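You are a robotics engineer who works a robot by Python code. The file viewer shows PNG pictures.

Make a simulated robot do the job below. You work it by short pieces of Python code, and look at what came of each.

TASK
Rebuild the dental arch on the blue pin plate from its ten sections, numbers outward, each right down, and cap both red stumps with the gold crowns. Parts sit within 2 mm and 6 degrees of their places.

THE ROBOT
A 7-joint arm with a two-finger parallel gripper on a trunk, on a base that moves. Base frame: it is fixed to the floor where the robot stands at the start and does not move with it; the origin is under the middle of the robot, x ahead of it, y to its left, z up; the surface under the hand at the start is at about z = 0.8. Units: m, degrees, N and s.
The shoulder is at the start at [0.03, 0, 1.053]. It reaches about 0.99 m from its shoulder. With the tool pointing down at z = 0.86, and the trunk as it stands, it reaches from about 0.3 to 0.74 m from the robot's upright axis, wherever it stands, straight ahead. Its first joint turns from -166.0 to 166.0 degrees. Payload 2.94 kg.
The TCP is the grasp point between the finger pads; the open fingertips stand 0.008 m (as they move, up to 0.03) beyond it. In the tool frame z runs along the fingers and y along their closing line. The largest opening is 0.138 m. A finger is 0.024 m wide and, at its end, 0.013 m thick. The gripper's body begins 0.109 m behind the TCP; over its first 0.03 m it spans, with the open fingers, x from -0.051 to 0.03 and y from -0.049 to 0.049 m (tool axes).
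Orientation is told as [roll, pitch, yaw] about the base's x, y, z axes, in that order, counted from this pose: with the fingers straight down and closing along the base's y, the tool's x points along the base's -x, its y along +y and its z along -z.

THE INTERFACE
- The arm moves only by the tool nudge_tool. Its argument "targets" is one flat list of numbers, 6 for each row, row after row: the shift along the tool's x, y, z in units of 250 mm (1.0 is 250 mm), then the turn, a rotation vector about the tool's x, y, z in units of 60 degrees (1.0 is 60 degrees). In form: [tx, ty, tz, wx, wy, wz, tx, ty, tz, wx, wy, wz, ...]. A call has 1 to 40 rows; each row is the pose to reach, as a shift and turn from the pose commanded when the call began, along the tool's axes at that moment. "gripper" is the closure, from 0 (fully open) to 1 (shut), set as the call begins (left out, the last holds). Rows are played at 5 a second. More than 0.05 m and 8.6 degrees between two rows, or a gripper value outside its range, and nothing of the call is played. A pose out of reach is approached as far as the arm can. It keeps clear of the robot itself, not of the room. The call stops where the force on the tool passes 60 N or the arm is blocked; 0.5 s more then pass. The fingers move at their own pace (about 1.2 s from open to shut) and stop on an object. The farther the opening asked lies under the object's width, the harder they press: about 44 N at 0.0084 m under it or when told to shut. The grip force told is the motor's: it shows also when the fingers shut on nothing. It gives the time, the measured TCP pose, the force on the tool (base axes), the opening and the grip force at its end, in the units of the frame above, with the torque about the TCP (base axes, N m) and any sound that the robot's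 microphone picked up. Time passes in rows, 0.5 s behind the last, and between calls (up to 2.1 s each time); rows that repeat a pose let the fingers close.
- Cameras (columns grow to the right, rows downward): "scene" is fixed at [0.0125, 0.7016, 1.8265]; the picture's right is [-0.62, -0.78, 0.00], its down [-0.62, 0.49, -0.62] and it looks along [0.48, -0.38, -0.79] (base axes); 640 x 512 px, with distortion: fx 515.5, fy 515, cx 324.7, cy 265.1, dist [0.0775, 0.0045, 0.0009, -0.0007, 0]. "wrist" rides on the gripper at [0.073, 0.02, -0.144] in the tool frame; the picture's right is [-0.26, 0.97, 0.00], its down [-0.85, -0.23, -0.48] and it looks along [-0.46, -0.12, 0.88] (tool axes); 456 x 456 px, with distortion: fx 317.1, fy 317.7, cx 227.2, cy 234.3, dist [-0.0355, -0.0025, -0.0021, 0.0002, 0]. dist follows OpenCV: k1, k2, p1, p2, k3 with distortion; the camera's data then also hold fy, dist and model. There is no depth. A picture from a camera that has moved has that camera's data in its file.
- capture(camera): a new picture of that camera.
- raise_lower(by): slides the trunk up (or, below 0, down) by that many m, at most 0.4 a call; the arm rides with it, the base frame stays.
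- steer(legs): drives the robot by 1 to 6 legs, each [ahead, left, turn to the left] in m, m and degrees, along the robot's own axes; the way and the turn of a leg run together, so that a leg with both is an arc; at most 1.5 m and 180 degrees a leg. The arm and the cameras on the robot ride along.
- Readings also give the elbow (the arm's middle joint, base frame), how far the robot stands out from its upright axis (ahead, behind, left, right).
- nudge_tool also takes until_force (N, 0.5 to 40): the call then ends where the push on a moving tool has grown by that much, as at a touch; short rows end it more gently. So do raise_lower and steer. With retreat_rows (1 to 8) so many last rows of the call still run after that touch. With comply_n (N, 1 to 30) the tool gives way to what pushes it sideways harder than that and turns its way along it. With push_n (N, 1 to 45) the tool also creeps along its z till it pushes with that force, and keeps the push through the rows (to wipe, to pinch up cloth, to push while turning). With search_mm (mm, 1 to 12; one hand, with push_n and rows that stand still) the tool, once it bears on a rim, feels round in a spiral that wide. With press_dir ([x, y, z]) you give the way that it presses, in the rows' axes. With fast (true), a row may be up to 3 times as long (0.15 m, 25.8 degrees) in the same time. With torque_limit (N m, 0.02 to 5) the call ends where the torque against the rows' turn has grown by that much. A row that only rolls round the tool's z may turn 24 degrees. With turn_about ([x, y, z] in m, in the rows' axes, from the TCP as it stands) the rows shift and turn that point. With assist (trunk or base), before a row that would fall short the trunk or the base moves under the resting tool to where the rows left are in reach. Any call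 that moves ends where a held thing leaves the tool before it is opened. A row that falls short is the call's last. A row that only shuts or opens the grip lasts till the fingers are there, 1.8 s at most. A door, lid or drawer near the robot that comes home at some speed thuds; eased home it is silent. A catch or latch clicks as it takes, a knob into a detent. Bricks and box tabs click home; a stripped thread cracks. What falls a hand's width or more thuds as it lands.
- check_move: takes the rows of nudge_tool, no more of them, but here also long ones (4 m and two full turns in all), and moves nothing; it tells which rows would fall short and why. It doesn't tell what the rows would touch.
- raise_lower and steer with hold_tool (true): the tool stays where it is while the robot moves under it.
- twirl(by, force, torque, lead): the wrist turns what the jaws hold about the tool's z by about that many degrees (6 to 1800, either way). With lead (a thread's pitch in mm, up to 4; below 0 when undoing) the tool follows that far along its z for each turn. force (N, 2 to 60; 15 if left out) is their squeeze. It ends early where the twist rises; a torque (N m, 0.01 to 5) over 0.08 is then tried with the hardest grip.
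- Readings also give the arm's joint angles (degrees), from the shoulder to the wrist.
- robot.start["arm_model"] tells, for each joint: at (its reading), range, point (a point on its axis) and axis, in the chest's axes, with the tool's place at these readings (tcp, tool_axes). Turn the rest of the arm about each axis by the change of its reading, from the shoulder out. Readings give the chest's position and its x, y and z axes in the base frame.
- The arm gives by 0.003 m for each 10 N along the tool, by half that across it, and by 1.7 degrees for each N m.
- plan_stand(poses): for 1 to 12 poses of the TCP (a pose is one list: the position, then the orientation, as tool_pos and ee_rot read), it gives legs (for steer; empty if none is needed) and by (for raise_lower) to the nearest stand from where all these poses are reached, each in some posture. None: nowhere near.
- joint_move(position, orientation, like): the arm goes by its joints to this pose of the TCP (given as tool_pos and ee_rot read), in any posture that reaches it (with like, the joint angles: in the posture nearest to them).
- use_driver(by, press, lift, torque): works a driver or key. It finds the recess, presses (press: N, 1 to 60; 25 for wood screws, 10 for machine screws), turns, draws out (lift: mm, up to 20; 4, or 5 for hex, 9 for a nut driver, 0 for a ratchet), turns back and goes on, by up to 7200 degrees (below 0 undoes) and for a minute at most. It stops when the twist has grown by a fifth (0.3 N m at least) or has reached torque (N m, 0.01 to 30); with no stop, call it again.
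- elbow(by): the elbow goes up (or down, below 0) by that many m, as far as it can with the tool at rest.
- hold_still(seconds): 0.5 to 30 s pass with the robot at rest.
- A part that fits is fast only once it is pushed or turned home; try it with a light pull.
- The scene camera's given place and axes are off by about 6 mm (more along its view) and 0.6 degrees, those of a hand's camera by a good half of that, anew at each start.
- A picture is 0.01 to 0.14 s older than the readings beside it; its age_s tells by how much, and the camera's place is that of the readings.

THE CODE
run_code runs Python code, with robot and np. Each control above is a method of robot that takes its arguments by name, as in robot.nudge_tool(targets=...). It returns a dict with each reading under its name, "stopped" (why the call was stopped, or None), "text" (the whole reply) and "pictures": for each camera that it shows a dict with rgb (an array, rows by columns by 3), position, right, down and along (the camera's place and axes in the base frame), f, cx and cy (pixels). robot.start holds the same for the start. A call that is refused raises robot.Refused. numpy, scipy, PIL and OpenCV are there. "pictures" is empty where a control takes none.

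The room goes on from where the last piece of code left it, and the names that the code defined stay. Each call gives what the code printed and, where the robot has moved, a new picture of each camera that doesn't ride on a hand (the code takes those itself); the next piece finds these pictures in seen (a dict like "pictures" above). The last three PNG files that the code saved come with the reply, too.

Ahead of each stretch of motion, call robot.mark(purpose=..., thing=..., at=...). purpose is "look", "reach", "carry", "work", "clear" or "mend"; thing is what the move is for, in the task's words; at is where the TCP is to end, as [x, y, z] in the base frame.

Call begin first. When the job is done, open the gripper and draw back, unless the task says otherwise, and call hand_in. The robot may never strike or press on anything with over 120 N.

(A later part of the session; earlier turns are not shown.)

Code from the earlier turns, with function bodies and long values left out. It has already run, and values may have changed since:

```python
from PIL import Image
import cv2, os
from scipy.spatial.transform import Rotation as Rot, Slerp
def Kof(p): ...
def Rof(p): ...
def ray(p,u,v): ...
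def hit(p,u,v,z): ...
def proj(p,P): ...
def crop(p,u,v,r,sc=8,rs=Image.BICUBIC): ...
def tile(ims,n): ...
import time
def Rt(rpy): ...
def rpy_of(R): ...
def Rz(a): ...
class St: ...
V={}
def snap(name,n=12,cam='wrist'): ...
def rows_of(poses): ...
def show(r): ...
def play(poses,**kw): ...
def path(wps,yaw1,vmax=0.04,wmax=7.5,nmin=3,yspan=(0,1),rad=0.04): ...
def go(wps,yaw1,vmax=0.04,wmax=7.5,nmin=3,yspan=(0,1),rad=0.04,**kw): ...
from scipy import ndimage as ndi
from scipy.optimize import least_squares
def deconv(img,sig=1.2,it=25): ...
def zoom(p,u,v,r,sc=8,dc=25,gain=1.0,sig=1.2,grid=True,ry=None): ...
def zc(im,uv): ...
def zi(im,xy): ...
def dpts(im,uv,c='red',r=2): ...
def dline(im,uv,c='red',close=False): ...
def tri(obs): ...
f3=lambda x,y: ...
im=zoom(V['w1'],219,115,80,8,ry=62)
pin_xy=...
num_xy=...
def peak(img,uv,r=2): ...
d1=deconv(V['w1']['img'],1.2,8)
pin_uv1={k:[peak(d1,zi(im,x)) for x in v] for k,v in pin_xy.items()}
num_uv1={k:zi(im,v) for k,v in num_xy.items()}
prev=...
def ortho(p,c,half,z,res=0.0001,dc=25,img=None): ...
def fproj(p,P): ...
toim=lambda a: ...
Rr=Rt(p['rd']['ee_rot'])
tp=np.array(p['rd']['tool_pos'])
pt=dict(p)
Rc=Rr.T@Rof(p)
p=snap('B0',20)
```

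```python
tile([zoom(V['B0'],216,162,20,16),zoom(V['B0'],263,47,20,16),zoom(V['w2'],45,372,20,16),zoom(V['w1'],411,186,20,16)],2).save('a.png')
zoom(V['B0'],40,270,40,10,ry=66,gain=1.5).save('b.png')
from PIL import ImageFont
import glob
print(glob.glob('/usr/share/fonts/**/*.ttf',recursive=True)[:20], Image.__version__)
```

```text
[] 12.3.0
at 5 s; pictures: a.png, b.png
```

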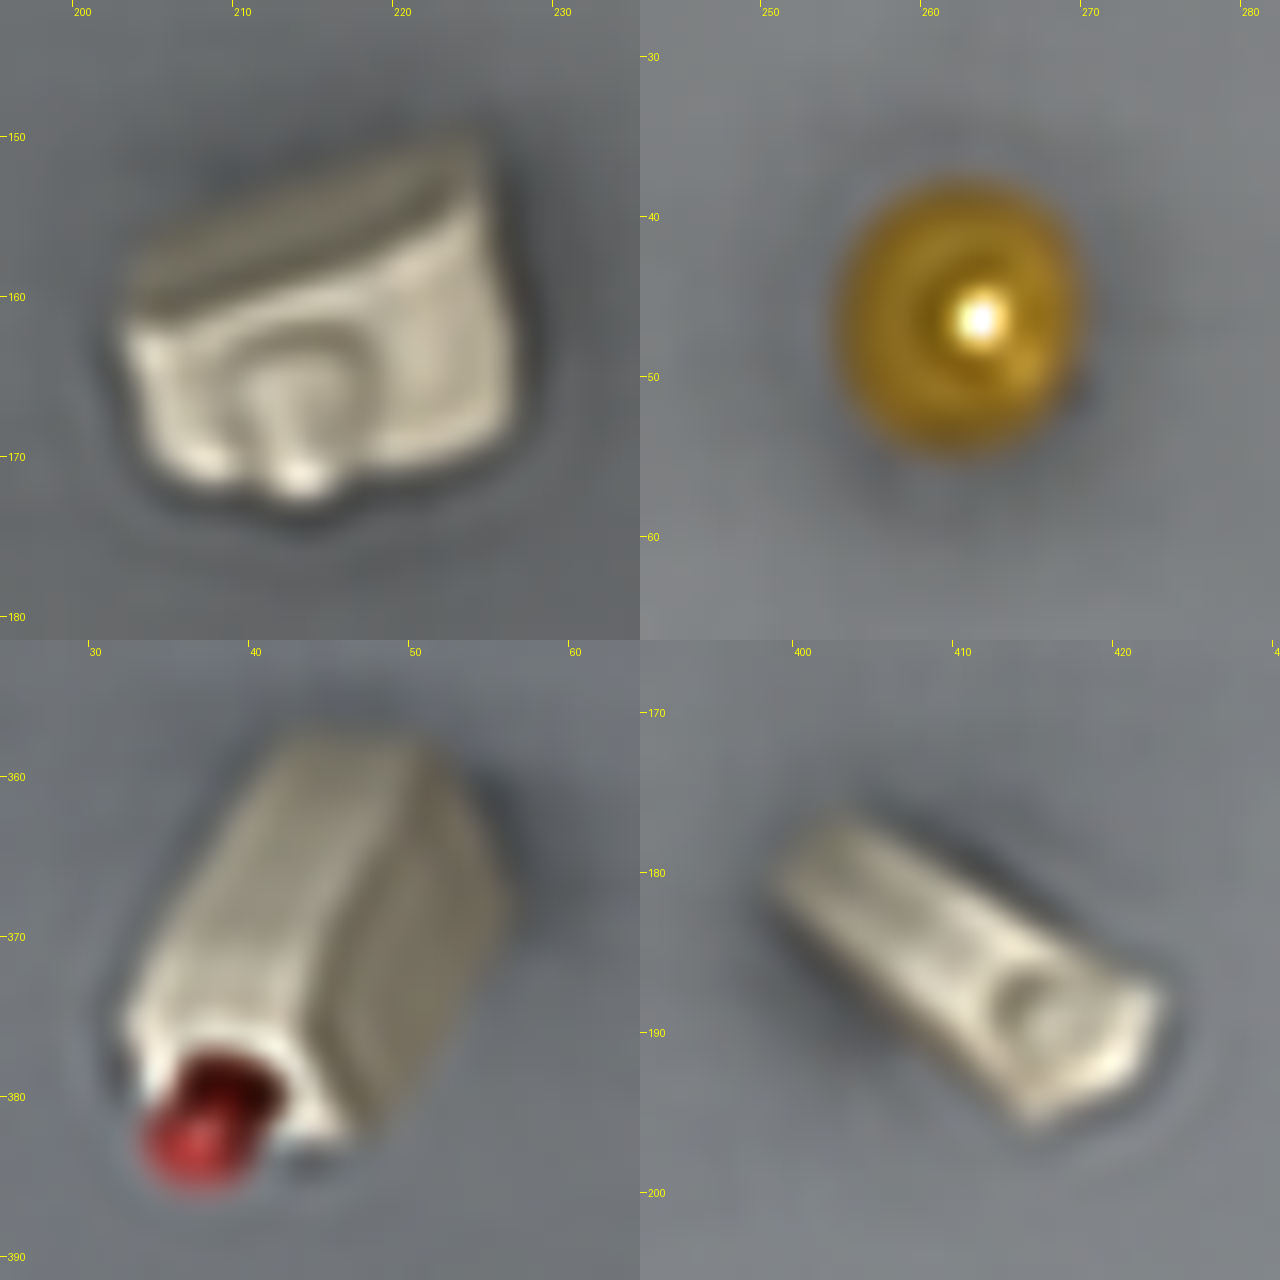

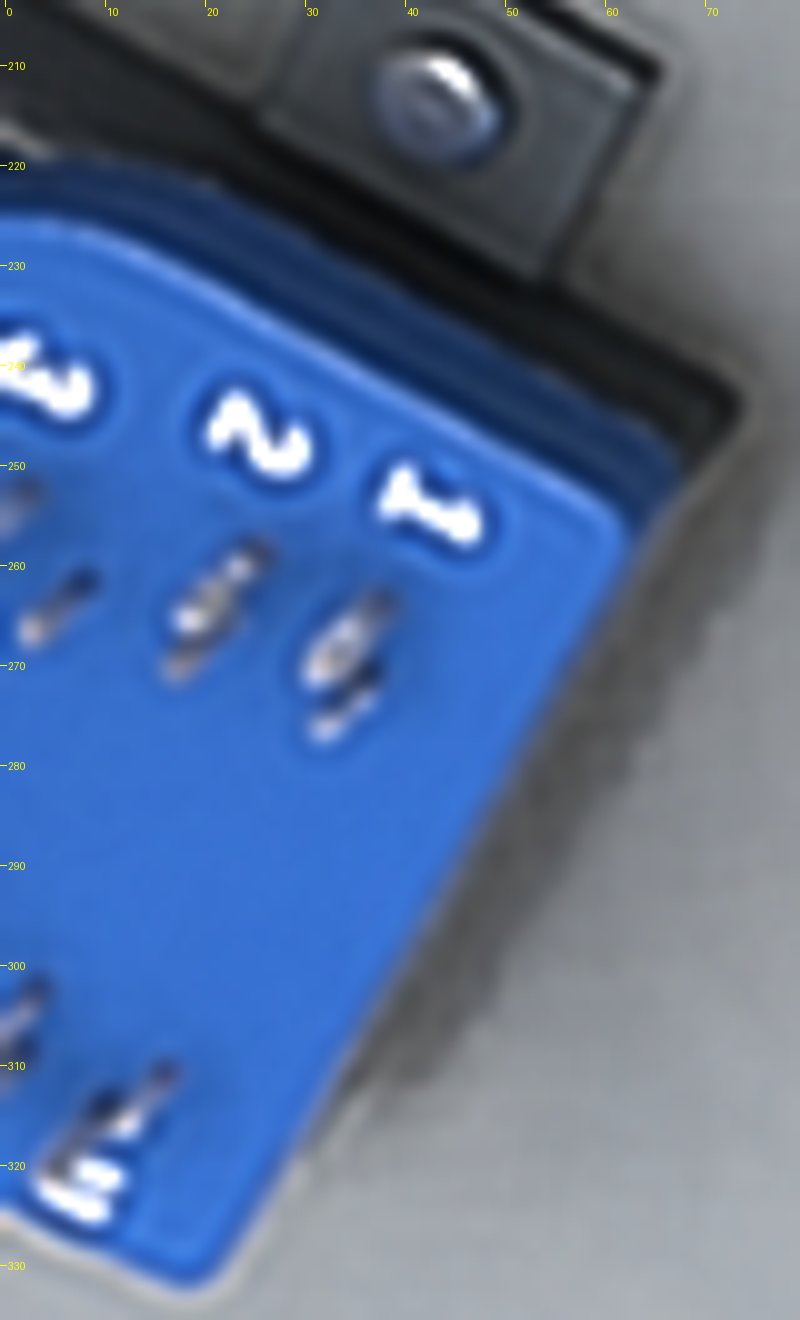

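```python
RES=0.0001
def patch(p,c,z,half=0.0046,img=None,ch=0):
    n=int(round(2*half/RES)); g=(np.arange(n)-n/2+.5)*RES
    X,Y=np.meshgrid(c[0]-g,c[1]-g,indexing='ij')
    uv=fproj(p,np.stack([X.ravel(),Y.ravel(),np.full(X.size,z)],1)).reshape(n,n,2)
    ok=(uv.min()>0.5)&(uv[...,0].max()<p['img'].shape[1]-1.5)&(uv[...,1].max()<p['img'].shape[0]-1.5)
    a=ndi.map_coordinates((p['img'] if img is None else img)[...,ch],[uv[...,1],uv[...,0]],order=3,mode='nearest')
    return a.astype(np.float32),ok
im2=zoom(V['w2'],165,90,90,8)
num_xy2={1:(1312,878),2:(1225,690),3:(1074,468),4:(873,295),5:(586,172),6:(247,273),7:(95,545),8:(62,862),9:(110,1106),10:(175,1285)}
num_uv2={k:zi(im2,v) for k,v in num_xy2.items()}
ZP=0.814
NUM={k:hit(V['w2'],*num_uv2[k],ZP) for k in num_uv2}
def num_obs(p,pref=None,N=None,search=0.004,thr=0.9):
    pref=pref or V['w2']; N=N or NUM; out={}
    for k,c in N.items():
        T,_=patch(pref,hit(pref,*num_uv2[k],c[2]),c[2],0.0042)
        I,ok=patch(p,c,c[2],0.0042+search)
        best=None
        for sg in (0.01,4,8,13,18):
            M=cv2.matchTemplate(I,cv2.GaussianBlur(patch(pref,hit(pref,*num_uv2[k],c[2]),c[2],0.0072)[0],(0,0),sg)[30:-30,30:-30],cv2.TM_CCOEFF_NORMED)
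            if best is None or M.max()>best.max(): best=M
        M=best; i,j=np.unravel_index(M.argmax(),M.shape)
        if M.max()<thr or min(i,j)==0 or max(i,j)==M.shape[0]-1: continue
        di=.5*(M[i-1,j]-M[i+1,j])/(M[i-1,j]-2*M[i,j]+M[i+1,j]); dj=.5*(M[i,j-1]-M[i,j+1])/(M[i,j-1]-2*M[i,j]+M[i,j+1])
        m=(M.shape[0]-1)/2; P=c+np.array([-(i+di-m)*RES,-(j+dj-m)*RES,0])
        if not patch(p,P,P[2],0.0038)[1]: continue
        out[k]=(fproj(p,P)[0],float(M.max()))
    return out
OBS=[] # view, point name, uv, sigma
for nm in ['w0','w1','w2','B0']:
    o=num_obs(V[nm]); print(nm,{k:round(v[1],3) for k,v in o.items()})
    OBS+=[(nm,f'n{k}',v[0],0.08 if v[1]>0.97 else 0.3) for k,v in o.items()]
pin_xy2={1:((1157,954),(1064,1010)),2:((1087,811),(977,849)),3:((908,567),(866,706)),4:((774,452),(719,562)),5:((485,359),(575,510)),6:((319,420),(402,552)),7:((174,681),(318,659)),8:((160,840),(292,929)),9:((209,1143),(322,1086)),10:((252,1260),(373,1259))}
d2=deconv(V['w2']['img'],1.2,8)
for k in pin_xy2:
    for j,s in enumerate('oi'):
        OBS.append(('w2',f'p{k}{s}',peak(d2,zi(im2,pin_xy2[k][j])),0.4)); OBS.append(('w1',f'p{k}{s}',pin_uv1[k][j],0.4))
def blob(p,uv,r,f):
    u,v=np.round(uv).astype(int); u0=max(u-r,0)
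    s=f(p['img'][v-r:v+r+1,u0:u+r+1]); lo=np.median(np.r_[s[0],s[-1],s[:,0],s[:,-1]]); hi=np.percentile(s,97)
    s=np.clip((s-lo)/(hi-lo),0.25,0.6)-0.25; yy,xx=np.mgrid[v-r:v+r+1,u0:u+r+1]
    s=np.maximum(s,ndi.binary_fill_holes(s>0.3)*0.35)
    return np.array([(s*xx).sum(),(s*yy).sum()])/s.sum()
gold=lambda a:(a[...,0]-a[...,2])/(a.sum(-1))
for nm,pt_,xy,r_ in [('w0','c1',(1108,456),8),('B0','c1',(789,140),14),('w0','c2',(202,570),8),('w1','c2',(44,640),10),('B0','c2',(19,1231),8)]:
    OBS.append((nm,pt_,blob(V[nm],f3(*xy),r_,gold),0.3))
for nm,xy in [('w0',(673,700)),('w1',(764,833)),('w2',(777,925)),('B0',(564,1041))]:
    OBS.append((nm,'fh',peak(-deconv(V[nm]['img'],1.2,3),f3(*xy)),0.25))
def corr(p,he,dv=None):
    q=dict(p); R=Rof(p); pos=p['position']+R@he[:3]; R=R@Rot.from_rotvec(he[3:6]).as_matrix()
    if dv is not None: pos=pos+dv[:3]; R=Rot.from_rotvec(dv[3:]).as_matrix()@R
    if len(he)>6: q['f']=p['f']*(1+he[6]); q['fy']=p['fy']*(1+he[6])
    q['position']=pos; q['right'],q['down'],q['along']=R.T; return q
def BA(OBS,sp=0.00015,sr=0.02,sf=0.002,verbose=True):
    views=sorted({o[0] for o in OBS}); names=sorted({o[1] for o in OBS})
    X0=np.array([tri([(V[o[0]],o[2]) for o in OBS if o[1]==n])[0] for n in names])
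    isn=np.array([n[0]=='n' for n in names]); nv=len(views)
    grp={v:(np.array([names.index(o[1]) for o in OBS if o[0]==v]),np.array([o[2] for o in OBS if o[0]==v]),np.array([o[3] for o in OBS if o[0]==v])) for v in views}
    def un(x): x=x*1e-3; return x[:7],x[7:7+6*nv].reshape(nv,6),x[7+6*nv:].reshape(-1,3)+X0
    def res(x):
        he,dv,X=un(x); r=[he[:3]/0.003,he[3:6]/np.radians(0.35),he[6:]/sf,(dv[:,:3]/sp).ravel(),(dv[:,3:]/np.radians(sr)).ravel(),(X[isn,2]-X[isn,2].mean())/0.00002]
        for i,v in enumerate(views):
            ix,uv,sg=grp[v]; r.append(((fproj(corr(V[v],he,dv[i]),X[ix])-uv)/sg[:,None]).ravel())
        return np.concatenate(r)
    s=least_squares(res,np.zeros(7+6*nv+X0.size),loss='soft_l1',f_scale=2)
    he,dv,X=un(s.x); C=np.sqrt(np.diag(np.linalg.inv(s.jac.T@s.jac)))
    if verbose:
        print('chi2',2*s.cost,'dof',len(s.fun)-len(s.x)); print('he mm',he[:3]*1e3,'deg',np.degrees(he[3:6]),'f',he[6],'sd',C[:7])
        for i,v in enumerate(views):
            ix,uv,sg=grp[v]; e=fproj(corr(V[v],he,dv[i]),X[ix])-uv
            print(v,(dv[i,:3]*1e3).round(2),np.degrees(dv[i,3:]).round(3),'rms',np.sqrt((e[sg<0.1]**2).mean()).round(3) if (sg<0.1).any() else None,np.sqrt((e**2).mean()).round(3))
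    return he,dict(zip(views,dv)),dict(zip(names,X))
HE,DV,PX=BA(OBS)
for k,v in PX.items(): print(k,(v*1000).round(2))
```

```text
w0 {1: 0.985, 2: 0.995, 3: 0.992, 4: 0.995, 5: 0.996, 6: 0.994, 7: 0.994, 8: 0.996, 9: 0.991, 10: 0.996}
w1 {1: 0.992, 2: 0.995, 3: 0.995, 4: 0.993, 5: 0.989, 6: 0.99, 7: 0.992, 8: 0.994, 9: 0.994, 10: 0.988}
w2 {1: 1.0, 2: 1.0, 3: 1.0, 4: 1.0, 5: 1.0, 6: 1.0, 7: 1.0, 8: 1.0, 9: 1.0, 10: 1.0}
B0 {}
chi2 67.79819135287968 dof 69
he mm [ 2.8364 -4.106  -1.7348] deg [-0.1788 -0.0139 -0.2062] f 0.00041404900123679283 sd [1.3991 1.9895 2.9535 1.3903 1.7223 5.0138 1.9344]
B0 [0.05 0.   0.07] [-0.006 -0.003  0.014] rms None 0.237
w0 [-0.05 -0.13 -0.06] [-0.014  0.008 -0.015] rms 0.086 0.164
w1 [0.19 0.18 0.36] [ 0.01  -0.019 -0.002] rms 0.043 0.074
w2 [-0.19 -0.04 -0.37] [0.008 0.016 0.004] rms 0.037 0.073
c1 [507.1  350.66 792.58]
c2 [ 443.12 -102.34  799.55]
fh [576.08 111.89 806.8 ]
n1 [435.66 156.83 821.61]
n10 [426.1   73.58 821.61]
n2 [423.11 156.42 821.6 ]
n3 [408.01 153.33 821.6 ]
n4 [394.72 146.59 821.6 ]
n5 [381.99 134.41 821.6 ]
n6 [377.55 113.49 821.6 ]
n7 [385.53  96.55 821.6 ]
n8 [399.81  83.42 821.6 ]
n9 [414.04  76.84 821.61]
p10i [430.01  90.33 828.85]
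p10o [426.42  84.1  831.28]
p1i [435.5  139.29 828.08]
p1o [434.52 146.47 830.78]
p2i [424.5  138.8  828.51]
p2o [425.3  146.24 830.58]
p3i [414.37 136.52 828.6 ]
p3o [408.83 142.66 830.61]
p4i [403.72 132.34 828.62]
p4o [400.25 138.4  830.31]
p5i [397.64 126.12 828.79]
p5o [389.06 125.79 830.6 ]
p6i [395.14 115.62 828.84]
p6o [387.5  115.54 830.84]
p7i [397.78 107.68 828.49]
p7o [395.28  99.96 831.16]
p8i [410.1   97.34 828.33]
p8o [402.34  93.94 831.  ]
p9i [419.    93.9  829.17]
p9o [418.82  85.81 830.72]
at 5 s; pictures: none, as the robot has not moved
```

```python
def C(nm): return corr(V[nm],HE,DV.get(nm))
LM={f'n{k}':('w2',num_uv2[k],0.0042,0) for k in num_uv2}
LM.update({'fh':('w2',f3(777,925),0.004,0),'k1':('w2',f3(772,388),0.005,2),'k2':('w2',f3(292,548),0.005,2),'t1':('w2',f3(805,107),0.004,1),'t2':('w2',f3(836,243),0.004,1),
 'l1':('w2',f3(1283,972),0.004,2),'l2':('w2',f3(1297,1035),0.004,2),'l3':('w2',f3(1235,1018),0.007,0),'l4':('w2',f3(1145,1050),0.006,0),'f1':('w2',f3(690,935),0.005,2)})
for v in V.values():
    if v['img'].shape[-1]==3: pass
def chan(p,n):
    im=p['img']
    if n[0]=='k': return ((im[...,2]-im[...,0])/im.sum(-1)*300)[...,None]
    return im[...,LM[n][3]][...,None]
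def lm_obs(nm,names=None,search=0.003,thr=0.93,p=None):
    p=p or C(nm); out=[]
    for n in names or LM:
        rv,uv,h,ch=LM[n]; pref=C(rv); c=PX[n]
        u=fproj(p,c)[0]
        if (c-p['position'])@p['along']<0.05 or u.min()<3 or u.max()>452: continue
        I,ok=patch(p,c,c[2],h+search,chan(p,n)); T=patch(pref,hit(pref,*uv,c[2]),c[2],h+0.003,chan(pref,n))[0]; best=None
        for sg in (0.01,4,8,13,18):
            M=cv2.matchTemplate(I,cv2.GaussianBlur(T,(0,0),sg)[30:-30,30:-30],cv2.TM_CCOEFF_NORMED)
            if best is None or M.max()>best.max(): best=M
        M=best; i,j=np.unravel_index(M.argmax(),M.shape)
        if M.max()<thr or min(i,j)==0 or max(i,j)==M.shape[0]-1: continue
        di=.5*(M[i-1,j]-M[i+1,j])/(M[i-1,j]-2*M[i,j]+M[i+1,j]); dj=.5*(M[i,j-1]-M[i,j+1])/(M[i,j-1]-2*M[i,j]+M[i,j+1])
        m=(M.shape[0]-1)/2; P=c+np.array([-(i+di-m)*RES,-(j+dj-m)*RES,0])
        if not patch(p,P,P[2],h*0.9)[1]: continue
        out.append((nm,n,fproj(p,P)[0],(0.08 if M.max()>0.97 else 0.2) if n[0]=='n' else (0.15 if n[0]=='l' or n=='fh' else 0.3),round(float(M.max()),3)))
    return out
for n,z in dict(k1=.818,k2=.818,t1=.797,t2=.797,l1=.825,l2=.825,l3=.825,l4=.825,f1=.825).items(): PX[n]=hit(C('w2'),*LM[n][1],z)
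PX['l1']=tri([(C('w2'),LM['l1'][1]),(C('w0'),f3(900,749)),(C('w1'),f3(1108,909))])[0]; print(PX['l1'])
for n in ['l2','l3','l4']: PX[n]=hit(C('w2'),*LM[n][1],PX['l1'][2])
PX['f1']=tri([(C('w2'),LM['f1'][1]),(C('w0'),f3(633,686)),(C('w1'),f3(707,825))])[0]; print(PX['f1'])
OB0=[o for o in OBS if o[1][0] in 'pc']
def prune(O):
    from collections import Counter
    c=Counter(o[1] for o in O); return [o for o in O if c[o[1]]>1]
for it in range(2):
    OL=[]
    for nm in ['w0','w1','w2','B0']:
        o=lm_obs(nm,search=0.007 if it==0 else 0.003,thr=0.9); OL+=o; print(nm,[(x[1],x[4]) for x in o])
    OBS=prune(OB0+OL); HE,DV,px=BA(OBS,sp=0.0003,sr=0.04); PX.update(px)
for k,v in PX.items():
    if k[0]!='p': print(k,(v*1000).round(2))
```

```text
[0.6244 0.223  0.8275]
[0.5519 0.0974 0.8285]
w0 [('n1', 0.984), ('n2', 0.995), ('n3', 0.991), ('n4', 0.993), ('n5', 0.993), ('n6', 0.993), ('n7', 0.994), ('n8', 0.994), ('n9', 0.991), ('n10', 0.995), ('fh', 0.997), ('k1', 1.0), ('k2', 1.0), ('t1', 0.995), ('t2', 0.997), ('l1', 1.0), ('l2', 1.0), ('l3', 0.951), ('l4', 0.986), ('f1', 0.999)]
w1 [('n1', 0.991), ('n2', 0.993), ('n3', 0.994), ('n4', 0.99), ('n5', 0.989), ('n6', 0.991), ('n7', 0.993), ('n8', 0.994), ('n9', 0.994), ('n10', 0.989), ('fh', 0.997), ('k1', 0.999), ('k2', 1.0), ('t1', 0.991), ('t2', 0.99), ('l1', 0.999), ('l2', 0.999), ('l3', 0.962), ('f1', 0.999)]
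w2 [('n1', 0.999), ('n2', 1.0), ('n3', 1.0), ('n4', 0.999), ('n5', 1.0), ('n6', 1.0), ('n7', 1.0), ('n8', 1.0), ('n9', 1.0), ('n10', 0.999), ('fh', 1.0), ('k1', 1.0), ('k2', 1.0), ('t1', 1.0), ('t2', 1.0), ('l1', 1.0), ('l2', 1.0), ('l3', 1.0), ('l4', 1.0), ('f1', 1.0)]
B0 [('n1', 0.976), ('n2', 0.98), ('n10', 0.932), ('fh', 0.993), ('k2', 0.997), ('t1', 0.975), ('t2', 0.961), ('f1', 0.948)]
chi2 117.27881545197219 dof 108
he mm [ 3.629  -1.2129 -0.6596] deg [-0.1399 -0.0747 -0.1826] f 0.0008357817799955171 sd [1.4404 1.711  2.7217 1.6463 2.1336 4.8889 1.9068]
B0 [ 0.07 -0.06 -0.  ] [-0.    -0.006  0.069] rms 0.044 0.372
w0 [ 0.   -0.17 -0.09] [-0.011 -0.012 -0.098] rms 0.086 0.25
w1 [0.11 0.06 0.58] [-0.004 -0.018 -0.03 ] rms 0.037 0.103
w2 [-0.2   0.17 -0.39] [0.014 0.033 0.045] rms 0.047 0.112
w0 [('n1', 0.984), ('n2', 0.995), ('n3', 0.991), ('n4', 0.993), ('n5', 0.993), ('n6', 0.992), ('n7', 0.994), ('n8', 0.993), ('n9', 0.99), ('n10', 0.995), ('fh', 0.997), ('k1', 1.0), ('k2', 1.0), ('t1', 0.995), ('t2', 0.997), ('l1', 1.0), ('l2', 0.999), ('l3', 0.949), ('l4', 0.986), ('f1', 0.999)]
w1 [('n1', 0.992), ('n2', 0.994), ('n3', 0.994), ('n4', 0.99), ('n5', 0.989), ('n6', 0.991), ('n7', 0.992), ('n8', 0.994), ('n9', 0.994), ('n10', 0.99), ('fh', 0.997), ('k1', 0.999), ('k2', 1.0), ('t1', 0.991), ('t2', 0.99), ('l1', 0.999), ('l2', 0.999), ('l3', 0.965), ('f1', 0.999)]
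w2 [('n1', 1.0), ('n2', 1.0), ('n3', 1.0), ('n4', 1.0), ('n5', 1.0), ('n6', 1.0), ('n7', 1.0), ('n8', 1.0), ('n9', 1.0), ('n10', 1.0), ('fh', 1.0), ('k1', 1.0), ('k2', 1.0), ('t1', 1.0), ('t2', 1.0), ('l1', 1.0), ('l2', 1.0), ('l3', 1.0), ('l4', 1.0), ('f1', 1.0)]
B0 [('n1', 0.976), ('n2', 0.98), ('n10', 0.933), ('fh', 0.993), ('k2', 0.997), ('t1', 0.975), ('t2', 0.961), ('f1', 0.95)]
chi2 116.8070725620293 dof 108
he mm [ 3.6201 -1.2003 -0.6511] deg [-0.1416 -0.0769 -0.1918] f 0.0008336038260880484 sd [1.4424 1.7106 2.721  1.6461 2.1338 4.9019 1.9063]
B0 [ 0.07 -0.06 -0.  ] [ 0.    -0.006  0.069] rms 0.044 0.369
w0 [ 0.   -0.17 -0.09] [-0.01  -0.012 -0.098] rms 0.086 0.252
w1 [0.11 0.06 0.58] [-0.004 -0.019 -0.03 ] rms 0.036 0.103
w2 [-0.19  0.16 -0.39] [0.014 0.034 0.045] rms 0.047 0.112
c1 [508.82 347.94 797.87]
c2 [ 445.53 -102.33  800.87]
fh [577.96 111.38 808.36]
n1 [438.62 156.34 821.97]
n10 [429.    73.08 821.98]
n2 [426.03 155.93 821.98]
n3 [410.94 152.85 821.98]
n4 [397.64 146.13 821.97]
n5 [384.91 133.95 821.98]
n6 [380.46 113.03 821.97]
n7 [388.44  96.07 821.98]
n8 [402.71  82.93 821.98]
n9 [416.94  76.35 821.98]
k1 [452.31 161.28 818.81]
k2 [439.84  65.4  821.49]
t1 [413.82 185.39 796.62]
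t2 [436.73 182.75 796.01]
l1 [629.75 222.61 826.03]
l2 [655.97 223.44 824.69]
l3 [641.62 209.34 825.33]
l4 [642.78 186.04 825.58]
f1 [559.22  95.61 823.79]
at 5 s; pictures: none, as the robot has not moved
```

```python
zs=[zoom(V['w0'],103,250,25,12,dc=8,gain=1.8),zoom(V['w0'],358,190,25,12,dc=8,gain=1.8),zoom(V['B0'],195,213,25,12,dc=8,gain=1.8),zoom(V['B0'],252,198,25,12,dc=8,gain=1.8)]
tile(zs,2).save('a.png')
```

```text
at 5 s; pictures: a.png
```

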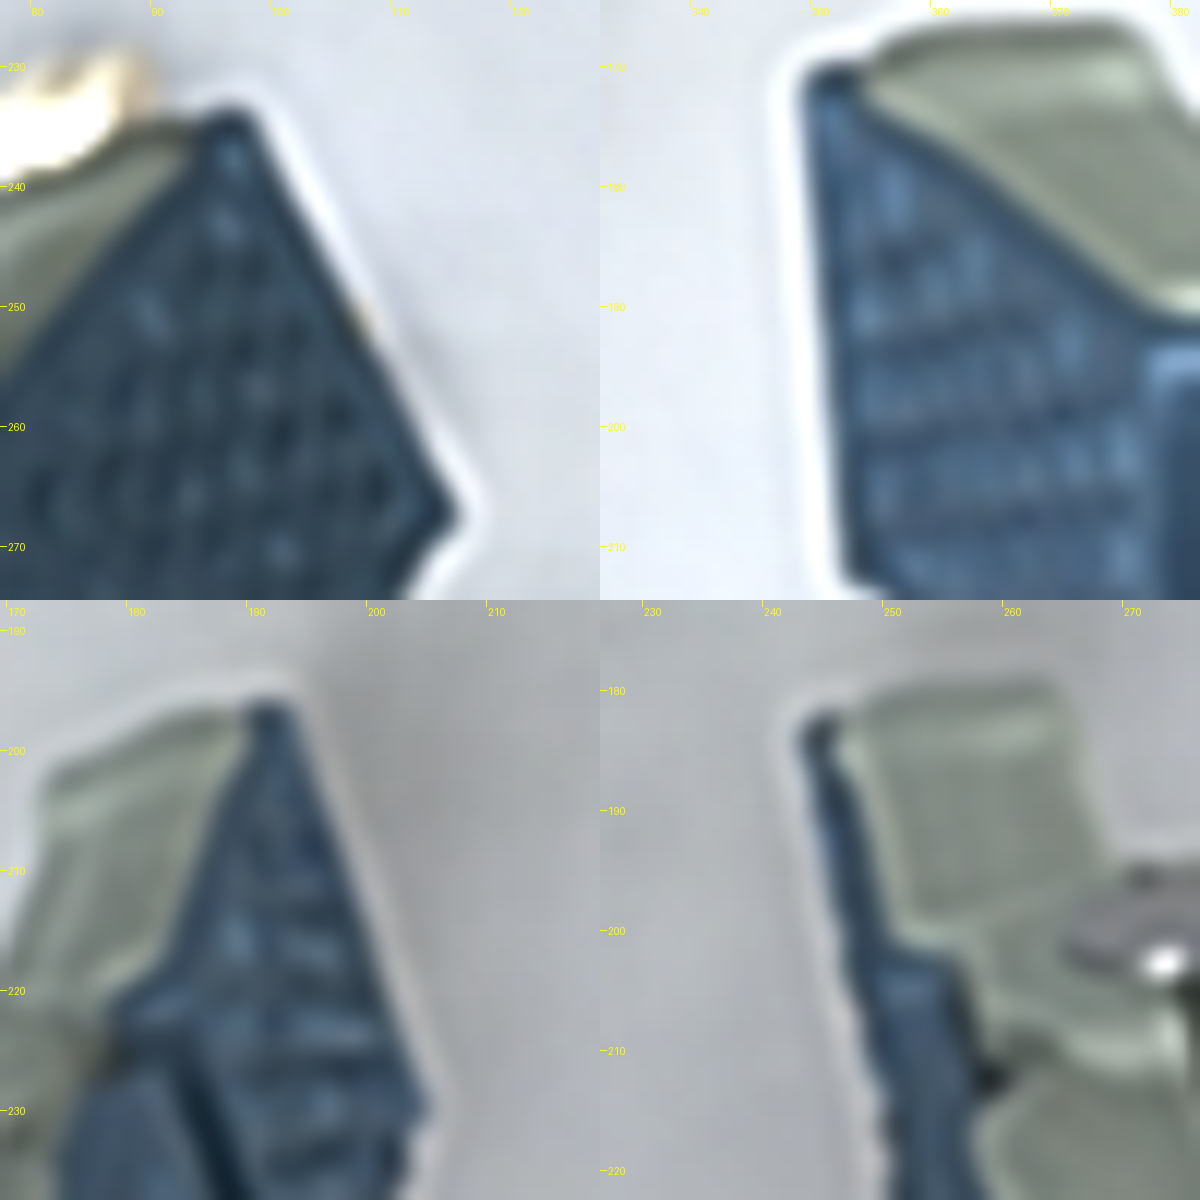

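```python
def nominal():
    W=[q for q in V.values() if q['img'].shape[0]==456]
    t=np.mean([Rt(q['rd']['ee_rot']).T@(q['position']-q['rd']['tool_pos']) for q in W],0)
    R=Rot.from_matrix([Rt(q['rd']['ee_rot']).T@Rof(q) for q in W]).mean().as_matrix()
    d=dict(W[0]); d['position']=t; d['right'],d['down'],d['along']=R.T; return d
NOM=nominal(); print(NOM['position'])
FO=[(0.1378,[(98.4,232.8),(116.3,267.6),(349.2,170.3),(352.6,213.0)]),(0.0391,[(186.5,197.3),(199,231.5),(250.3,180.8)]),(0.0301,[(193.5,195.5),(205.7,230.0),(242.6,182.4)])]
def fing_res(he,z,hw,dw):
    pt=corr(NOM,he); r=[]
    for (w,uv),zz in zip(FO,z):
        h=w/2+dw
        P=np.array([[hw,-h,zz],[-hw,-h,zz],[hw,h,zz],[-hw,h,zz]])[:len(uv)]
        r.append((fproj(pt,P)-uv).ravel())
    return np.concatenate(r)
pt=corr(NOM,HE)
for (w,uv),z in zip(FO,[0.008,0.029,0.03]): print(w,[(hit(pt,*u,z)[:2]*1000).round(2) for u in uv])
def f(x):
    x=x*1e-3
    return np.r_[fing_res(x[:7],x[7:10],x[10],x[11])/0.3,(x[:7]-HE)/np.array([1.4,1.7,2.7,1.6,2.1,4.9,1])*1e3,(x[7]-0.008)/0.0005,(x[10]-0.012)/0.0005,x[11]/0.0003]
s=least_squares(f,np.r_[HE*1e3,8,29,30,12,0]); print(s.x, s.fun.round(1))
```

```text
[ 0.073  0.02  -0.144]
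0.1378 [array([ 12.79, -66.2 ]), array([-10.93, -66.36]), array([12.75, 69.24]), array([-11.09,  69.04])]
0.0391 [array([ 12.56, -17.84]), array([-10.88, -17.58]), array([12.68, 20.41])]
0.0301 [array([ 12.21, -13.76]), array([-11.44, -13.49]), array([12.54, 15.91])]
[ 2.751  -0.1674 -2.5033 -2.8422 -2.2508 -3.6505  0.735   8.0985 29.3193 29.322  12.0242 -0.1551] [-0.7  0.4  0.1  0.  -0.9  0.4  0.3 -0.7  0.2 -0.9 -0.7  0.7  0.3 -0.2  0.9 -1.  -0.2  0.3  0.7  0.9 -0.6  0.6 -0.7 -0.2 -0.4 -0.1 -0.1  0.2  0.
 -0.5]
at 5 s; pictures: none, as the robot has not moved
```

```python
def BA(OBS,sp=0.0003,sr=0.04,sf=0.001,verbose=True,extra=None):
    from scipy.sparse import lil_matrix
    views=list(dict.fromkeys(o[0] for o in OBS)); names=sorted({o[1] for o in OBS})
    X0=np.array([PX[n] if n in PX else tri([(V[o[0]],o[2]) for o in OBS if o[1]==n])[0] for n in names])
    isn=np.array([n[0]=='n' for n in names]); nv=len(views)
    grp={v:(np.array([names.index(o[1]) for o in OBS if o[0]==v]),np.array([o[2] for o in OBS if o[0]==v]),np.array([o[3] for o in OBS if o[0]==v])) for v in views}
    def un(x): x=x*1e-3; return x[:7],x[7:12],x[12:12+6*nv].reshape(nv,6),x[12+6*nv:].reshape(-1,3)+X0
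    def res(x):
        he,fg,dv,X=un(x); r=[he[:3]/0.003,he[3:6]/np.radians(0.35),he[6:]/sf,(dv[:,:3]/sp).ravel(),(dv[:,3:]/np.radians(sr)).ravel(),(X[isn,2]-X[isn,2].mean())/0.00002]
        r+=[fing_res(he,fg[:3],fg[3],fg[4])/0.3,[(fg[0]-0.008)/0.0005,(fg[3]-0.012)/0.0003,fg[4]/0.0003]]
        if extra: r.append(extra(dict(zip(names,X))))
        for i,v in enumerate(views):
            ix,uv,sg=grp[v]; r.append(((fproj(corr(V[v],he,dv[i]),X[ix])-uv)/sg[:,None]).ravel())
        return np.concatenate(r)
    x0=np.zeros(12+6*nv+X0.size); x0[:7]=HE*1e3; x0[7:12]=[8,29.3,29.3,12,0]
    s=least_squares(res,x0,loss='soft_l1',f_scale=2,max_nfev=25)
    he,fg,dv,X=un(s.x); Cc=np.sqrt(np.diag(np.linalg.inv(s.jac.T@s.jac)))
    if verbose:
        print('chi2',2*s.cost,'dof',len(s.fun)-len(s.x)); print('he mm',he[:3]*1e3,'deg',np.degrees(he[3:6]),'f',he[6],'sd',Cc[:7],'fg',fg*1e3)
        for i,v in enumerate(views):
            ix,uv,sg=grp[v]; e=fproj(corr(V[v],he,dv[i]),X[ix])-uv
            print(v,(dv[i,:3]*1e3).round(2),np.degrees(dv[i,3:]).round(3),'rms',np.sqrt((e[sg<0.1]**2).mean()).round(3) if (sg<0.1).any() else None,np.sqrt((e**2).mean()).round(3))
    return he,dict(zip(views,dv)),dict(zip(names,X))
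HE,DV,px=BA(OBS); PX.update(px)
for k in ['n1','n6','c1','c2','t1']: print(k,PX[k])
print(tri([(C('w1'),(403,175.7)),(C('B0'),(203,157.5))]))
for z in (0.792,0.794,0.796):
    a,b=hit(C('B0'),203,157.5,z),hit(C('B0'),225.3,149.3,z); print(a,b,np.linalg.norm(a-b),np.degrees(np.arctan2(*(b-a)[1::-1])),hit(C('w1'),398,180.5,z))
# G: cut face plane
print(tri([(C('w1'),(81,298)),(C('w2'),(52,357.3))]),tri([(C('w1'),(73,296.5)),(C('w2'),(42,357))]))
def hitp(p,uv,a,n):
    d=ray(p,*uv); o=p['position']; return o+d*((a-o)@n)/(d@n)
a,b=hit(C('w2'),52,357.3,0.794),hit(C('w2'),57,368,0.794); e=(b-a)/np.linalg.norm(b-a); n=np.cross(e,[0,0,1]); print(a,b,np.linalg.norm(b-a),np.linalg.norm(a-hit(C('w2'),42,357,0.794)))
for uv in [(48,364),(44.5,370),(43,375.5),(46,382),(48,382.7),(52,377.5)]:
    P=hitp(C('w2'),uv,a,n)-a; print(uv,round(P@e*1000,1),round(P[2]*1000,1))
```

```text
chi2 127.41559411207217 dof 126
he mm [ 2.5225  0.0312 -2.4566] deg [-0.1079 -0.0576 -0.237 ] f 5.050631366033547e-05 sd [0.2986 0.3522 0.5942 1.4429 1.5053 1.0743 0.9539] fg [ 8.0537 29.2925 29.3042 12.0279 -0.1555]
w2 [-0.25  0.24 -0.4 ] [0.015 0.038 0.048] rms 0.045 0.112
w1 [-0.02  0.12  0.6 ] [ 0.001 -0.012 -0.026] rms 0.036 0.103
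w0 [-0.02 -0.14 -0.08] [-0.008 -0.008 -0.094] rms 0.086 0.251
B0 [ 0.31 -0.21 -0.01] [-0.008 -0.016  0.096] rms 0.047 0.368
n1 [0.4382 0.1554 0.8242]
n6 [0.38   0.112  0.8242]
c1 [0.5081 0.3472 0.8001]
c2 [ 0.4453 -0.1035  0.803 ]
t1 [0.4133 0.1845 0.7988]
(array([0.5082, 0.2705, 0.7999]), [array([-0.23,  0.58]), array([-0.43, -0.71])])
[0.5092 0.2681 0.792 ] [0.5201 0.2812 0.792 ] 0.017057030558330216 49.9435556818581 [0.515  0.2696 0.792 ]
[0.509  0.2687 0.794 ] [0.5199 0.2816 0.794 ] 0.016906124470606507 49.94355568185774 [0.5141 0.2687 0.794 ]
[0.5089 0.2692 0.796 ] [0.5197 0.282  0.796 ] 0.01675521838288261 49.943555681857816 [0.5131 0.2678 0.796 ]
(array([ 0.5672, -0.0967,  0.7942]), [array([0.13, 0.33]), array([-0.21, -0.39])]) (array([ 0.5621, -0.1041,  0.7953]), [array([0.15, 0.39]), array([-0.25, -0.46])])
[ 0.5679 -0.0971  0.794 ] [ 0.582  -0.1029  0.794 ] 0.015247326329799405 0.009883913426871907
(48, 364) -0.0 7.9
(44.5, 370) 0.0 14.6
(43, 375.5) 2.2 18.8
(46, 382) 10.9 19.2
(48, 382.7) 14.1 17.5
(52, 377.5) 15.6 10.6
at 5 s; pictures: none, as the robot has not moved
```

```python
# section model, all in mm / degrees. local x = outward, local y = counter-clockwise (towards higher numbers)
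DEF=dict(x=0,y=0,z=796.5,phi=0,L=8,th=20,T=16,h1=13,h2=16,H=17.5,a1=0.8,a2=3.5,b1=0.8,b2=3.5,tp=0.,tx=0.,ty=0.,tH=7.,tR=3.5,nt=1,sk=0.)
def sec_frames(m,ss):
    # centre line with total turn th, curvature skew sk
    g=np.linspace(-.5,.5,41); ang=np.radians(m['th'])*(g+m['sk']*(g*g-0.25))
    t=np.stack([-np.sin(ang),np.cos(ang)],1); c=np.r_[[[0,0]],np.cumsum((t[1:]+t[:-1])/2,0)]*m['L']/40; c-=c[20]
    a=np.interp(ss,g,ang); return np.stack([np.interp(ss,g,c[:,0]),np.interp(ss,g,c[:,1])],1),np.stack([np.cos(a),np.sin(a)],1)
def sec_world(m,P):
    R=Rz(m['phi'])@Rot.from_rotvec([m['tx'],m['ty'],0],degrees=True).as_matrix()
    return (P@R.T+[m['x'],m['y'],m['z']])*1e-3
def sec_prof(m):
    T=m['T']/2; t=m['tp']; h=m['h1']
    return np.array([(-T,0),(-T+t/3,h/3),(-T+t*2/3,h*2/3),(-T+t,h),(-T+t+m['a1'],m['h2']),(-T+m['a2'],m['H']),(0,m['H']),(T-m['b2'],m['H']),(T-t-m['b1'],m['h2']),(T-t,h),(T-t*2/3,h*2/3),(T-t/3,h/3),(T,0)])
def sec_mesh(m,ns=4):
    pr=sec_prof(m); c,n=sec_frames(m,np.linspace(-.5,.5,ns+1)); k=len(pr)
    P=np.concatenate([np.c_[c[i]+pr[:,:1]*n[i],pr[:,1]] for i in range(ns+1)])
    F=[[i*k+j,i*k+j+1,(i+1)*k+j+1,(i+1)*k+j] for i in range(ns) for j in range(k-1)]
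    adj=[(i*(k-1)+j,i*(k-1)+j+1) for i in range(ns) for j in range(k-2)]+[(i*(k-1)+j,(i+1)*(k-1)+j) for i in range(ns-1) for j in range(k-1)]
    for o,sg in ((0,-1),(ns*k,1)):
        n0=len(F)
        for j in range(3): F.append([o+j,o+j+1,o+k-2-j,o+k-1-j][::sg])
        F.append([o+j for j in range(3,k-3)][::sg]); adj+=[(n0+j,n0+j+1) for j in range(3)]
    return sec_world(m,P),F,adj
def tooth_pts(m):
    e=max(0.5-m['tR']/m['L'],0) if m['nt']>1 else 0
    c,n=sec_frames(m,np.linspace(-e,e,3)); a=np.linspace(0,2*np.pi,12,endpoint=False)
    P=[[*(cc+rr*np.array([np.cos(t),np.sin(t)])),z] for cc in c for t in a for z,rr in ((m['H'],m['tR']),(m['H']+m['tH'],m['tR']))]
    return sec_world(m,np.array(P))
def numeral_pts(m): return sec_world(m,np.array([[m['T']/2,y,z] for y in (-2.6,2.6) for z in (2,10)]))
SS=8; PSF=1.25
def cover(uv,F,order,box,sig=None):
    u0,v0,w,h=box; lab=np.zeros((h*SS,w*SS),np.uint8)
    q=np.round((((uv-[u0,v0]+.5)*SS)-.5)*16).astype(np.int32)
    for i in order: cv2.fillPoly(lab,[q[F[i]]],int(i)+1,cv2.LINE_8,4)
    idx=((np.arange(h*SS)//(SS//2))[:,None]*(2*w)+(np.arange(w*SS)//(SS//2))[None])
    mk=lab>0; A=np.bincount((lab[mk].astype(np.int64)-1)*(4*h*w)+idx[mk],minlength=len(F)*4*h*w).reshape(len(F),2*h,2*w).astype(np.float32)/(SS*SS/4)
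    def G(n):
        g=np.exp(-.5*((np.arange(n)[:,None]-(np.arange(2*n)[None]/2-.25))/(sig or PSF))**2); return (g/g.sum(1,keepdims=True)).astype(np.float32)
    return G(h)@A@G(w).T
def hullmask(uv,box,dil):
    u0,v0,w,h=box; M=np.zeros((h*4,w*4),np.uint8)
    cv2.fillConvexPoly(M,cv2.convexHull(np.round((uv-[u0,v0]+.5)*4-.5).astype(np.int32)),1)
    return (ndi.distance_transform_edt(1-M)[2::4,2::4]<=dil*4) if M.any() else np.zeros((h,w),bool)
def vis_order(p,P,F):
    o=[]
    for i,f in enumerate(F):
        Q=P[f]; c=Q.mean(0); a=Q[1]-Q[0]; b=Q[-1]-Q[0]; v=p['position']-c
        if (a[1]*b[2]-a[2]*b[1])*v[0]+(a[2]*b[0]-a[0]*b[2])*v[1]+(a[0]*b[1]-a[1]*b[0])*v[2]>0: o.append((-v@v,i))
    return [i for _,i in sorted(o)]
class Fit:
    def __init__(s,p,m,masks=(),mesh=None,band=4.5,wt=1.,ao=True):
        s.p=p; s.mesh=mesh or sec_mesh; s.wt=wt; s.ao=ao; P,F,adj=s.mesh(m); uv=fproj(p,P); Hh,Ww=p['img'].shape[:2]
        s.sig=PSF if Hh==456 else 0.75
        lo=np.maximum(np.floor(uv.min(0)).astype(int)-8,0); hi=np.minimum(np.ceil(uv.max(0)).astype(int)+9,[Ww,Hh])
        s.box=(lo[0],lo[1],hi[0]-lo[0],hi[1]-lo[1]); s.I=p['img'][lo[1]:hi[1],lo[0]:hi[0]]
        s.M=hullmask(uv,s.box,band)
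        if mesh is None:
            s.M&=~hullmask(fproj(p,tooth_pts(m)),s.box,1.5*s.sig/PSF)
            n=Rz(m['phi'])[:,0]; N=numeral_pts(m)
            if n@(p['position']-N.mean(0))/np.linalg.norm(p['position']-N.mean(0))>0.08: s.M&=~hullmask(fproj(p,N),s.box,1.5*s.sig/PSF)
        for q in masks: s.M&=~hullmask(np.array(q),s.box,2.0)
        yy,xx=np.mgrid[:s.box[3],:s.box[2]]; s.x=(xx/s.box[2]*2-1)[s.M]; s.y=(yy/s.box[3]*2-1)[s.M]
        s.W=np.array([[1,1,1],[3,0,-3],[0,0,0]]).T[:,:2]/3.
        s.b=s.I[s.M]@s.W
    def res(s,m,sh=(0,0),full=False):
        P,F,adj=s.mesh(m); uv=fproj(s.p,P)+sh; A=cover(uv,F,vis_order(s.p,P,F),s.box,s.sig); tot=A.sum(0); bg=(1-tot)[s.M]
        x,y=s.x,s.y; ao=cv2.GaussianBlur(tot,(0,0),3.5)[s.M]
        B=np.stack([bg*k for k in (1,x,y,x*y,x*x,y*y,ao,ao*x,ao*y,ao*x*y,ao*(x*x-y*y))],1)
        D=np.c_[A[:,s.M].T,B]; nf=len(F); Rg=np.zeros((len(adj)+nf+10,D.shape[1]))
        for i,(a,b) in enumerate(adj): Rg[i,a]=0.15; Rg[i,b]=-0.15
        Rg[len(adj):len(adj)+nf,:nf]=0.02*(np.eye(nf)-1/nf); Rg[-10:,-10:]=0.03*np.eye(10)
        D=np.r_[D,Rg]; b=np.r_[s.b,np.zeros((len(Rg),2))]
        c=np.linalg.solve(D.T@D+1e-7*np.eye(D.shape[1]),D.T@b); r=D@c-b
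        if full:
            E=np.zeros(s.M.shape); E[s.M]=r[:len(s.b),0]; return E
        return r.ravel()*s.wt/3.
    def show(s,m,sh=(0,0),size=500):
        u0,v0,w,h=s.box; r=max(w,h)//2+2; sc=max(size//(2*r),1); im=zoom(s.p,u0+w/2,v0+h/2,r,sc,dc=15 if s.sig>1 else 3)
        P,F,_=s.mesh(m); uv=fproj(s.p,P)+sh; im0=im.copy()
        for i in vis_order(s.p,P,F): dline(im,uv[F[i]],(255,0,0),True)
        im=Image.blend(im0,im,0.5)
        E=s.res(m,sh,True); e=toim(np.where(s.M,128+E*10,0)).resize((w*sc,h*sc),Image.NEAREST).convert('RGB')
        T=Image.new('RGB',(size,2*size)); T.paste(im,(0,0)); T.paste(e,(0,size)); return T
STEP=dict(phi=1.,th=2.,tx=1.,ty=1.,sk=0.3)
def fit(m,fits,free,shsig=None,it=8,prior=None,verbose=True):
    """free: name->prior sd ; shsig: per view sd of picture shift in px"""
    m=dict(m); pr=dict(prior or m); ks=list(free); shsig=shsig or [0]*len(fits); sv=[i for i,x in enumerate(shsig) if x>0]
    x=np.r_[[m[k] for k in ks],np.ravel([getattr(fits[i],'sh',(0,0)) for i in sv])]; x0=np.r_[[pr[k] for k in ks],np.zeros(2*len(sv))]
    sd=np.r_[[free[k] for k in ks],np.repeat([shsig[i] for i in sv],2)]; stp=np.r_[[STEP.get(k,0.2) for k in ks],[0.3]*(2*len(sv))]
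    def un(x):
        mm=dict(m); mm.update(zip(ks,map(float,x))); sh=np.zeros((len(fits),2)); sh[sv]=x[len(ks):].reshape(-1,2); return mm,sh
    def R(x):
        mm,sh=un(x); return np.concatenate([f.res(mm,h) for f,h in zip(fits,sh)])
    cost=lambda r,x:(2*2.25*(np.sqrt(1+r*r/2.25)-1)).sum()+(((x-x0)/sd)**2).sum()
    r=R(x)
    for _ in range(it):
        J=np.stack([(R(x+e)-R(x-e))/(2*e.sum()) for e in np.diag(stp)],1); w=1/np.sqrt(1+r*r/2.25)
        Hs=J.T@(J*w[:,None])+np.diag(1/sd**2); dx=-np.linalg.solve(Hs,J.T@(w*r)+(x-x0)/sd**2)
        c=[(cost(rr:=R(x+a*dx),x+a*dx),a,rr) for a in (0.5,1,2,3.5)]; cb,a,rr=min(c,key=lambda t:t[0])
        if cb>cost(r,x): break
        dn=cost(r,x)-cb; x=x+a*dx; r=rr
        if dn<0.3: break
    mm,sh=un(x); S=np.sqrt(np.diag(np.linalg.inv(Hs)))
    for f,h in zip(fits,sh): f.sh=h
    mm['cost']=cost(r,x)
    if verbose: print('rms %.2f'%(3*np.sqrt((r**2).mean())),' '.join('%s=%.2f(%.2f)'%(k,mm[k],e) for k,e in zip(ks,S)),sh[sv].round(2).tolist())
    return mm
def showfit(m,fits,fn='a.png'): tile([f.show(m,getattr(f,'sh',(0,0))) for f in fits],len(fits)).save(fn)
t=time.time()
mB=dict(DEF,x=517,y=272.5,phi=38,L=8,th=24,tR=3.2); pr=dict(mB)
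free=dict(x=5,y=5,z=1.5,phi=10,L=2,th=10,T=1,h1=2,h2=1.5,H=1.5,a1=.5,a2=1,b1=.5,b2=1,tp=0.5)
for k in range(2):
    fs=[Fit(C(n),mB) for n in ['B0','w1','w0']]
    mB=fit(mB,fs,free,[0,0.7,0.7],prior=pr)
print(time.time()-t); showfit(mB,fs)
```

```text
rms 1.71 x=517.67(0.05) y=272.83(0.05) z=795.11(0.13) phi=40.42(0.21) L=10.29(0.06) th=14.95(0.47) T=16.17(0.10) h1=13.61(0.20) h2=18.44(0.20) H=20.28(0.19) a1=0.78(0.10) a2=4.23(0.14) b1=0.74(0.11) b2=4.13(0.17) tp=0.33(0.08) [[0.74, -1.41], [0.05, -0.49]]
rms 1.66 x=517.75(0.05) y=272.88(0.05) z=796.06(0.21) phi=40.85(0.22) L=10.38(0.06) th=14.93(0.53) T=17.22(0.13) h1=11.89(0.27) h2=17.29(0.20) H=19.35(0.24) a1=1.06(0.09) a2=4.07(0.18) b1=0.74(0.10) b2=4.79(0.15) tp=0.69(0.10) [[0.32, -0.79], [-0.13, -0.64]]
8.890137195587158
at 5 s; pictures: a.png
```

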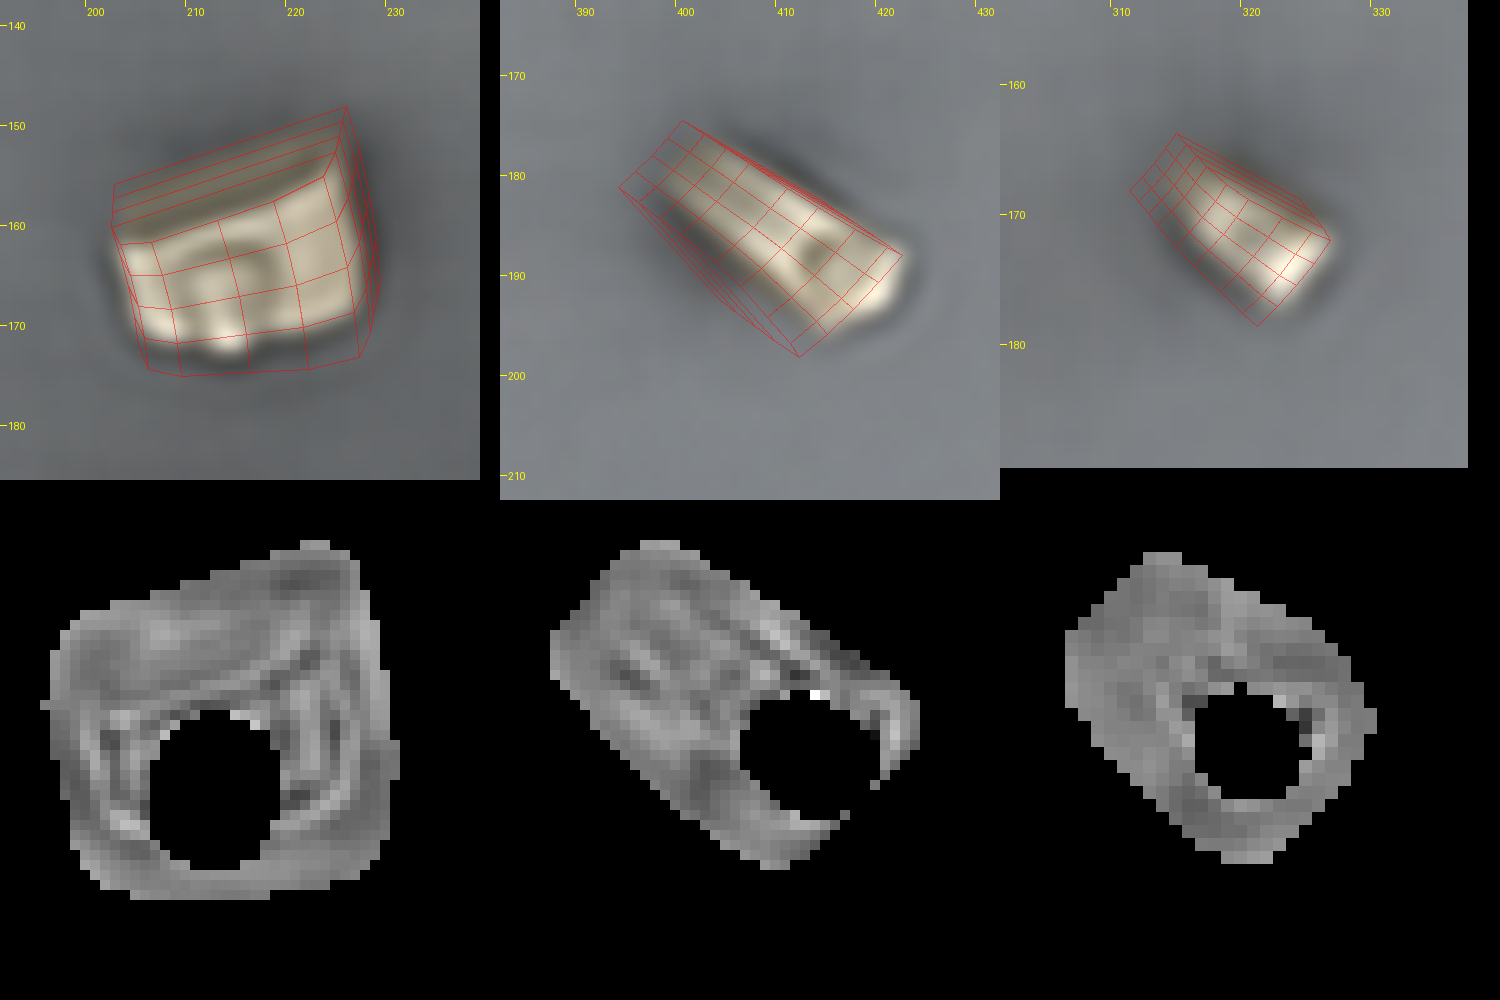

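```python
from scipy.special import erf
def edgefit(nm,a,b,f,w=6):
    I=f(V[nm]['img']); a=np.array(a,float); b=np.array(b,float); e=(b-a)/np.linalg.norm(b-a); n=np.array([-e[1],e[0]])
    yy,xx=np.mgrid[:I.shape[0],:I.shape[1]]; t=(xx-a[0])*e[0]+(yy-a[1])*e[1]; d=(xx-a[0])*n[0]+(yy-a[1])*n[1]
    k=(t>0)&(t<np.linalg.norm(b-a))&(abs(d)<w); t=t[k]/np.linalg.norm(b-a)-.5; d=d[k]; v=I[k]
    def r(x):
        s=.5+.5*erf((d-x[0]-x[1]*t)/x[2]/2**.5); return (x[3]+x[5]*t)*(1-s)+(x[4]+x[6]*t)*s-v
    s=least_squares(r,[0,0,1.2,v[d<0].mean(),v[d>0].mean(),0,0]); return s.x.round(2),np.std(s.fun).round(2)
lum=lambda a:a.mean(-1); chrm=lambda a:a[...,0]-a[...,2]
for f in (lum,chrm,lambda a:a[...,0],lambda a:a[...,2]):
    print(edgefit('w2',f3(400,517),f3(520,477),f),edgefit('w0',(101,238),(107,249.5),f,4))
for nm,uvs in [('B0',[(214,156),(208,159),(221,163),(214,145),(198,166),(232,160)]),('w2',[(50,370),(42,366),(45,360),(38,373),(60,366)]),('w1',[(404,181),(408,184),(52,280)])]:
    print([(round(float(lum(V[nm]['img'][v,u]))),round(float(chrm(V[nm]['img'][v,u])),1)) for u,v in uvs])
c=chrm(V['B0']['img'])[142:182,196:236]; c2=chrm(V['w2']['img'])[352:392,25:65]
tile([toim((x+10)*5).resize((640,640),Image.NEAREST).convert('RGB') for x in (c,c2)],2).save('a.png')
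```

```text
(array([-1.13, -2.92,  0.54, 84.23, 81.33,  7.24, -8.54]), np.float64(1.68)) (array([  0.52,  -0.18,   0.92, 126.43,  44.71, -11.74,  -0.7 ]), np.float64(1.15))
(array([ -0.02,  -0.32,   1.4 , -88.14,  -5.26,   6.24,   2.55]), np.float64(0.82)) (array([  1.38,   0.14,   1.05, -10.52, -20.59,   0.41,   1.11]), np.float64(0.53))
(array([ 0.37,  0.24,  1.1 , 45.09, 79.39,  7.62, -6.45]), np.float64(1.23)) (array([  0.56,  -0.16,   0.94, 121.48,  34.23, -11.66,  -0.04]), np.float64(1.11))
(array([ -0.37,  -0.67,   1.54, 133.81,  84.95,   3.26,  -9.53]), np.float64(1.41)) (array([  0.48,  -0.2 ,   0.91, 131.96,  54.32, -11.88,  -1.58]), np.float64(1.34))
[(103, 17.7), (104, 18.4), (175, 30.6), (104, -4.9), (108, -5.4), (89, -2.6)]
[(109, 21.7), (139, 21.0), (115, 18.1), (176, 26.1), (93, -6.7)]
[(133, 20.5), (165, 24.0), (109, 19.2)]
at 5 s; pictures: a.png
```

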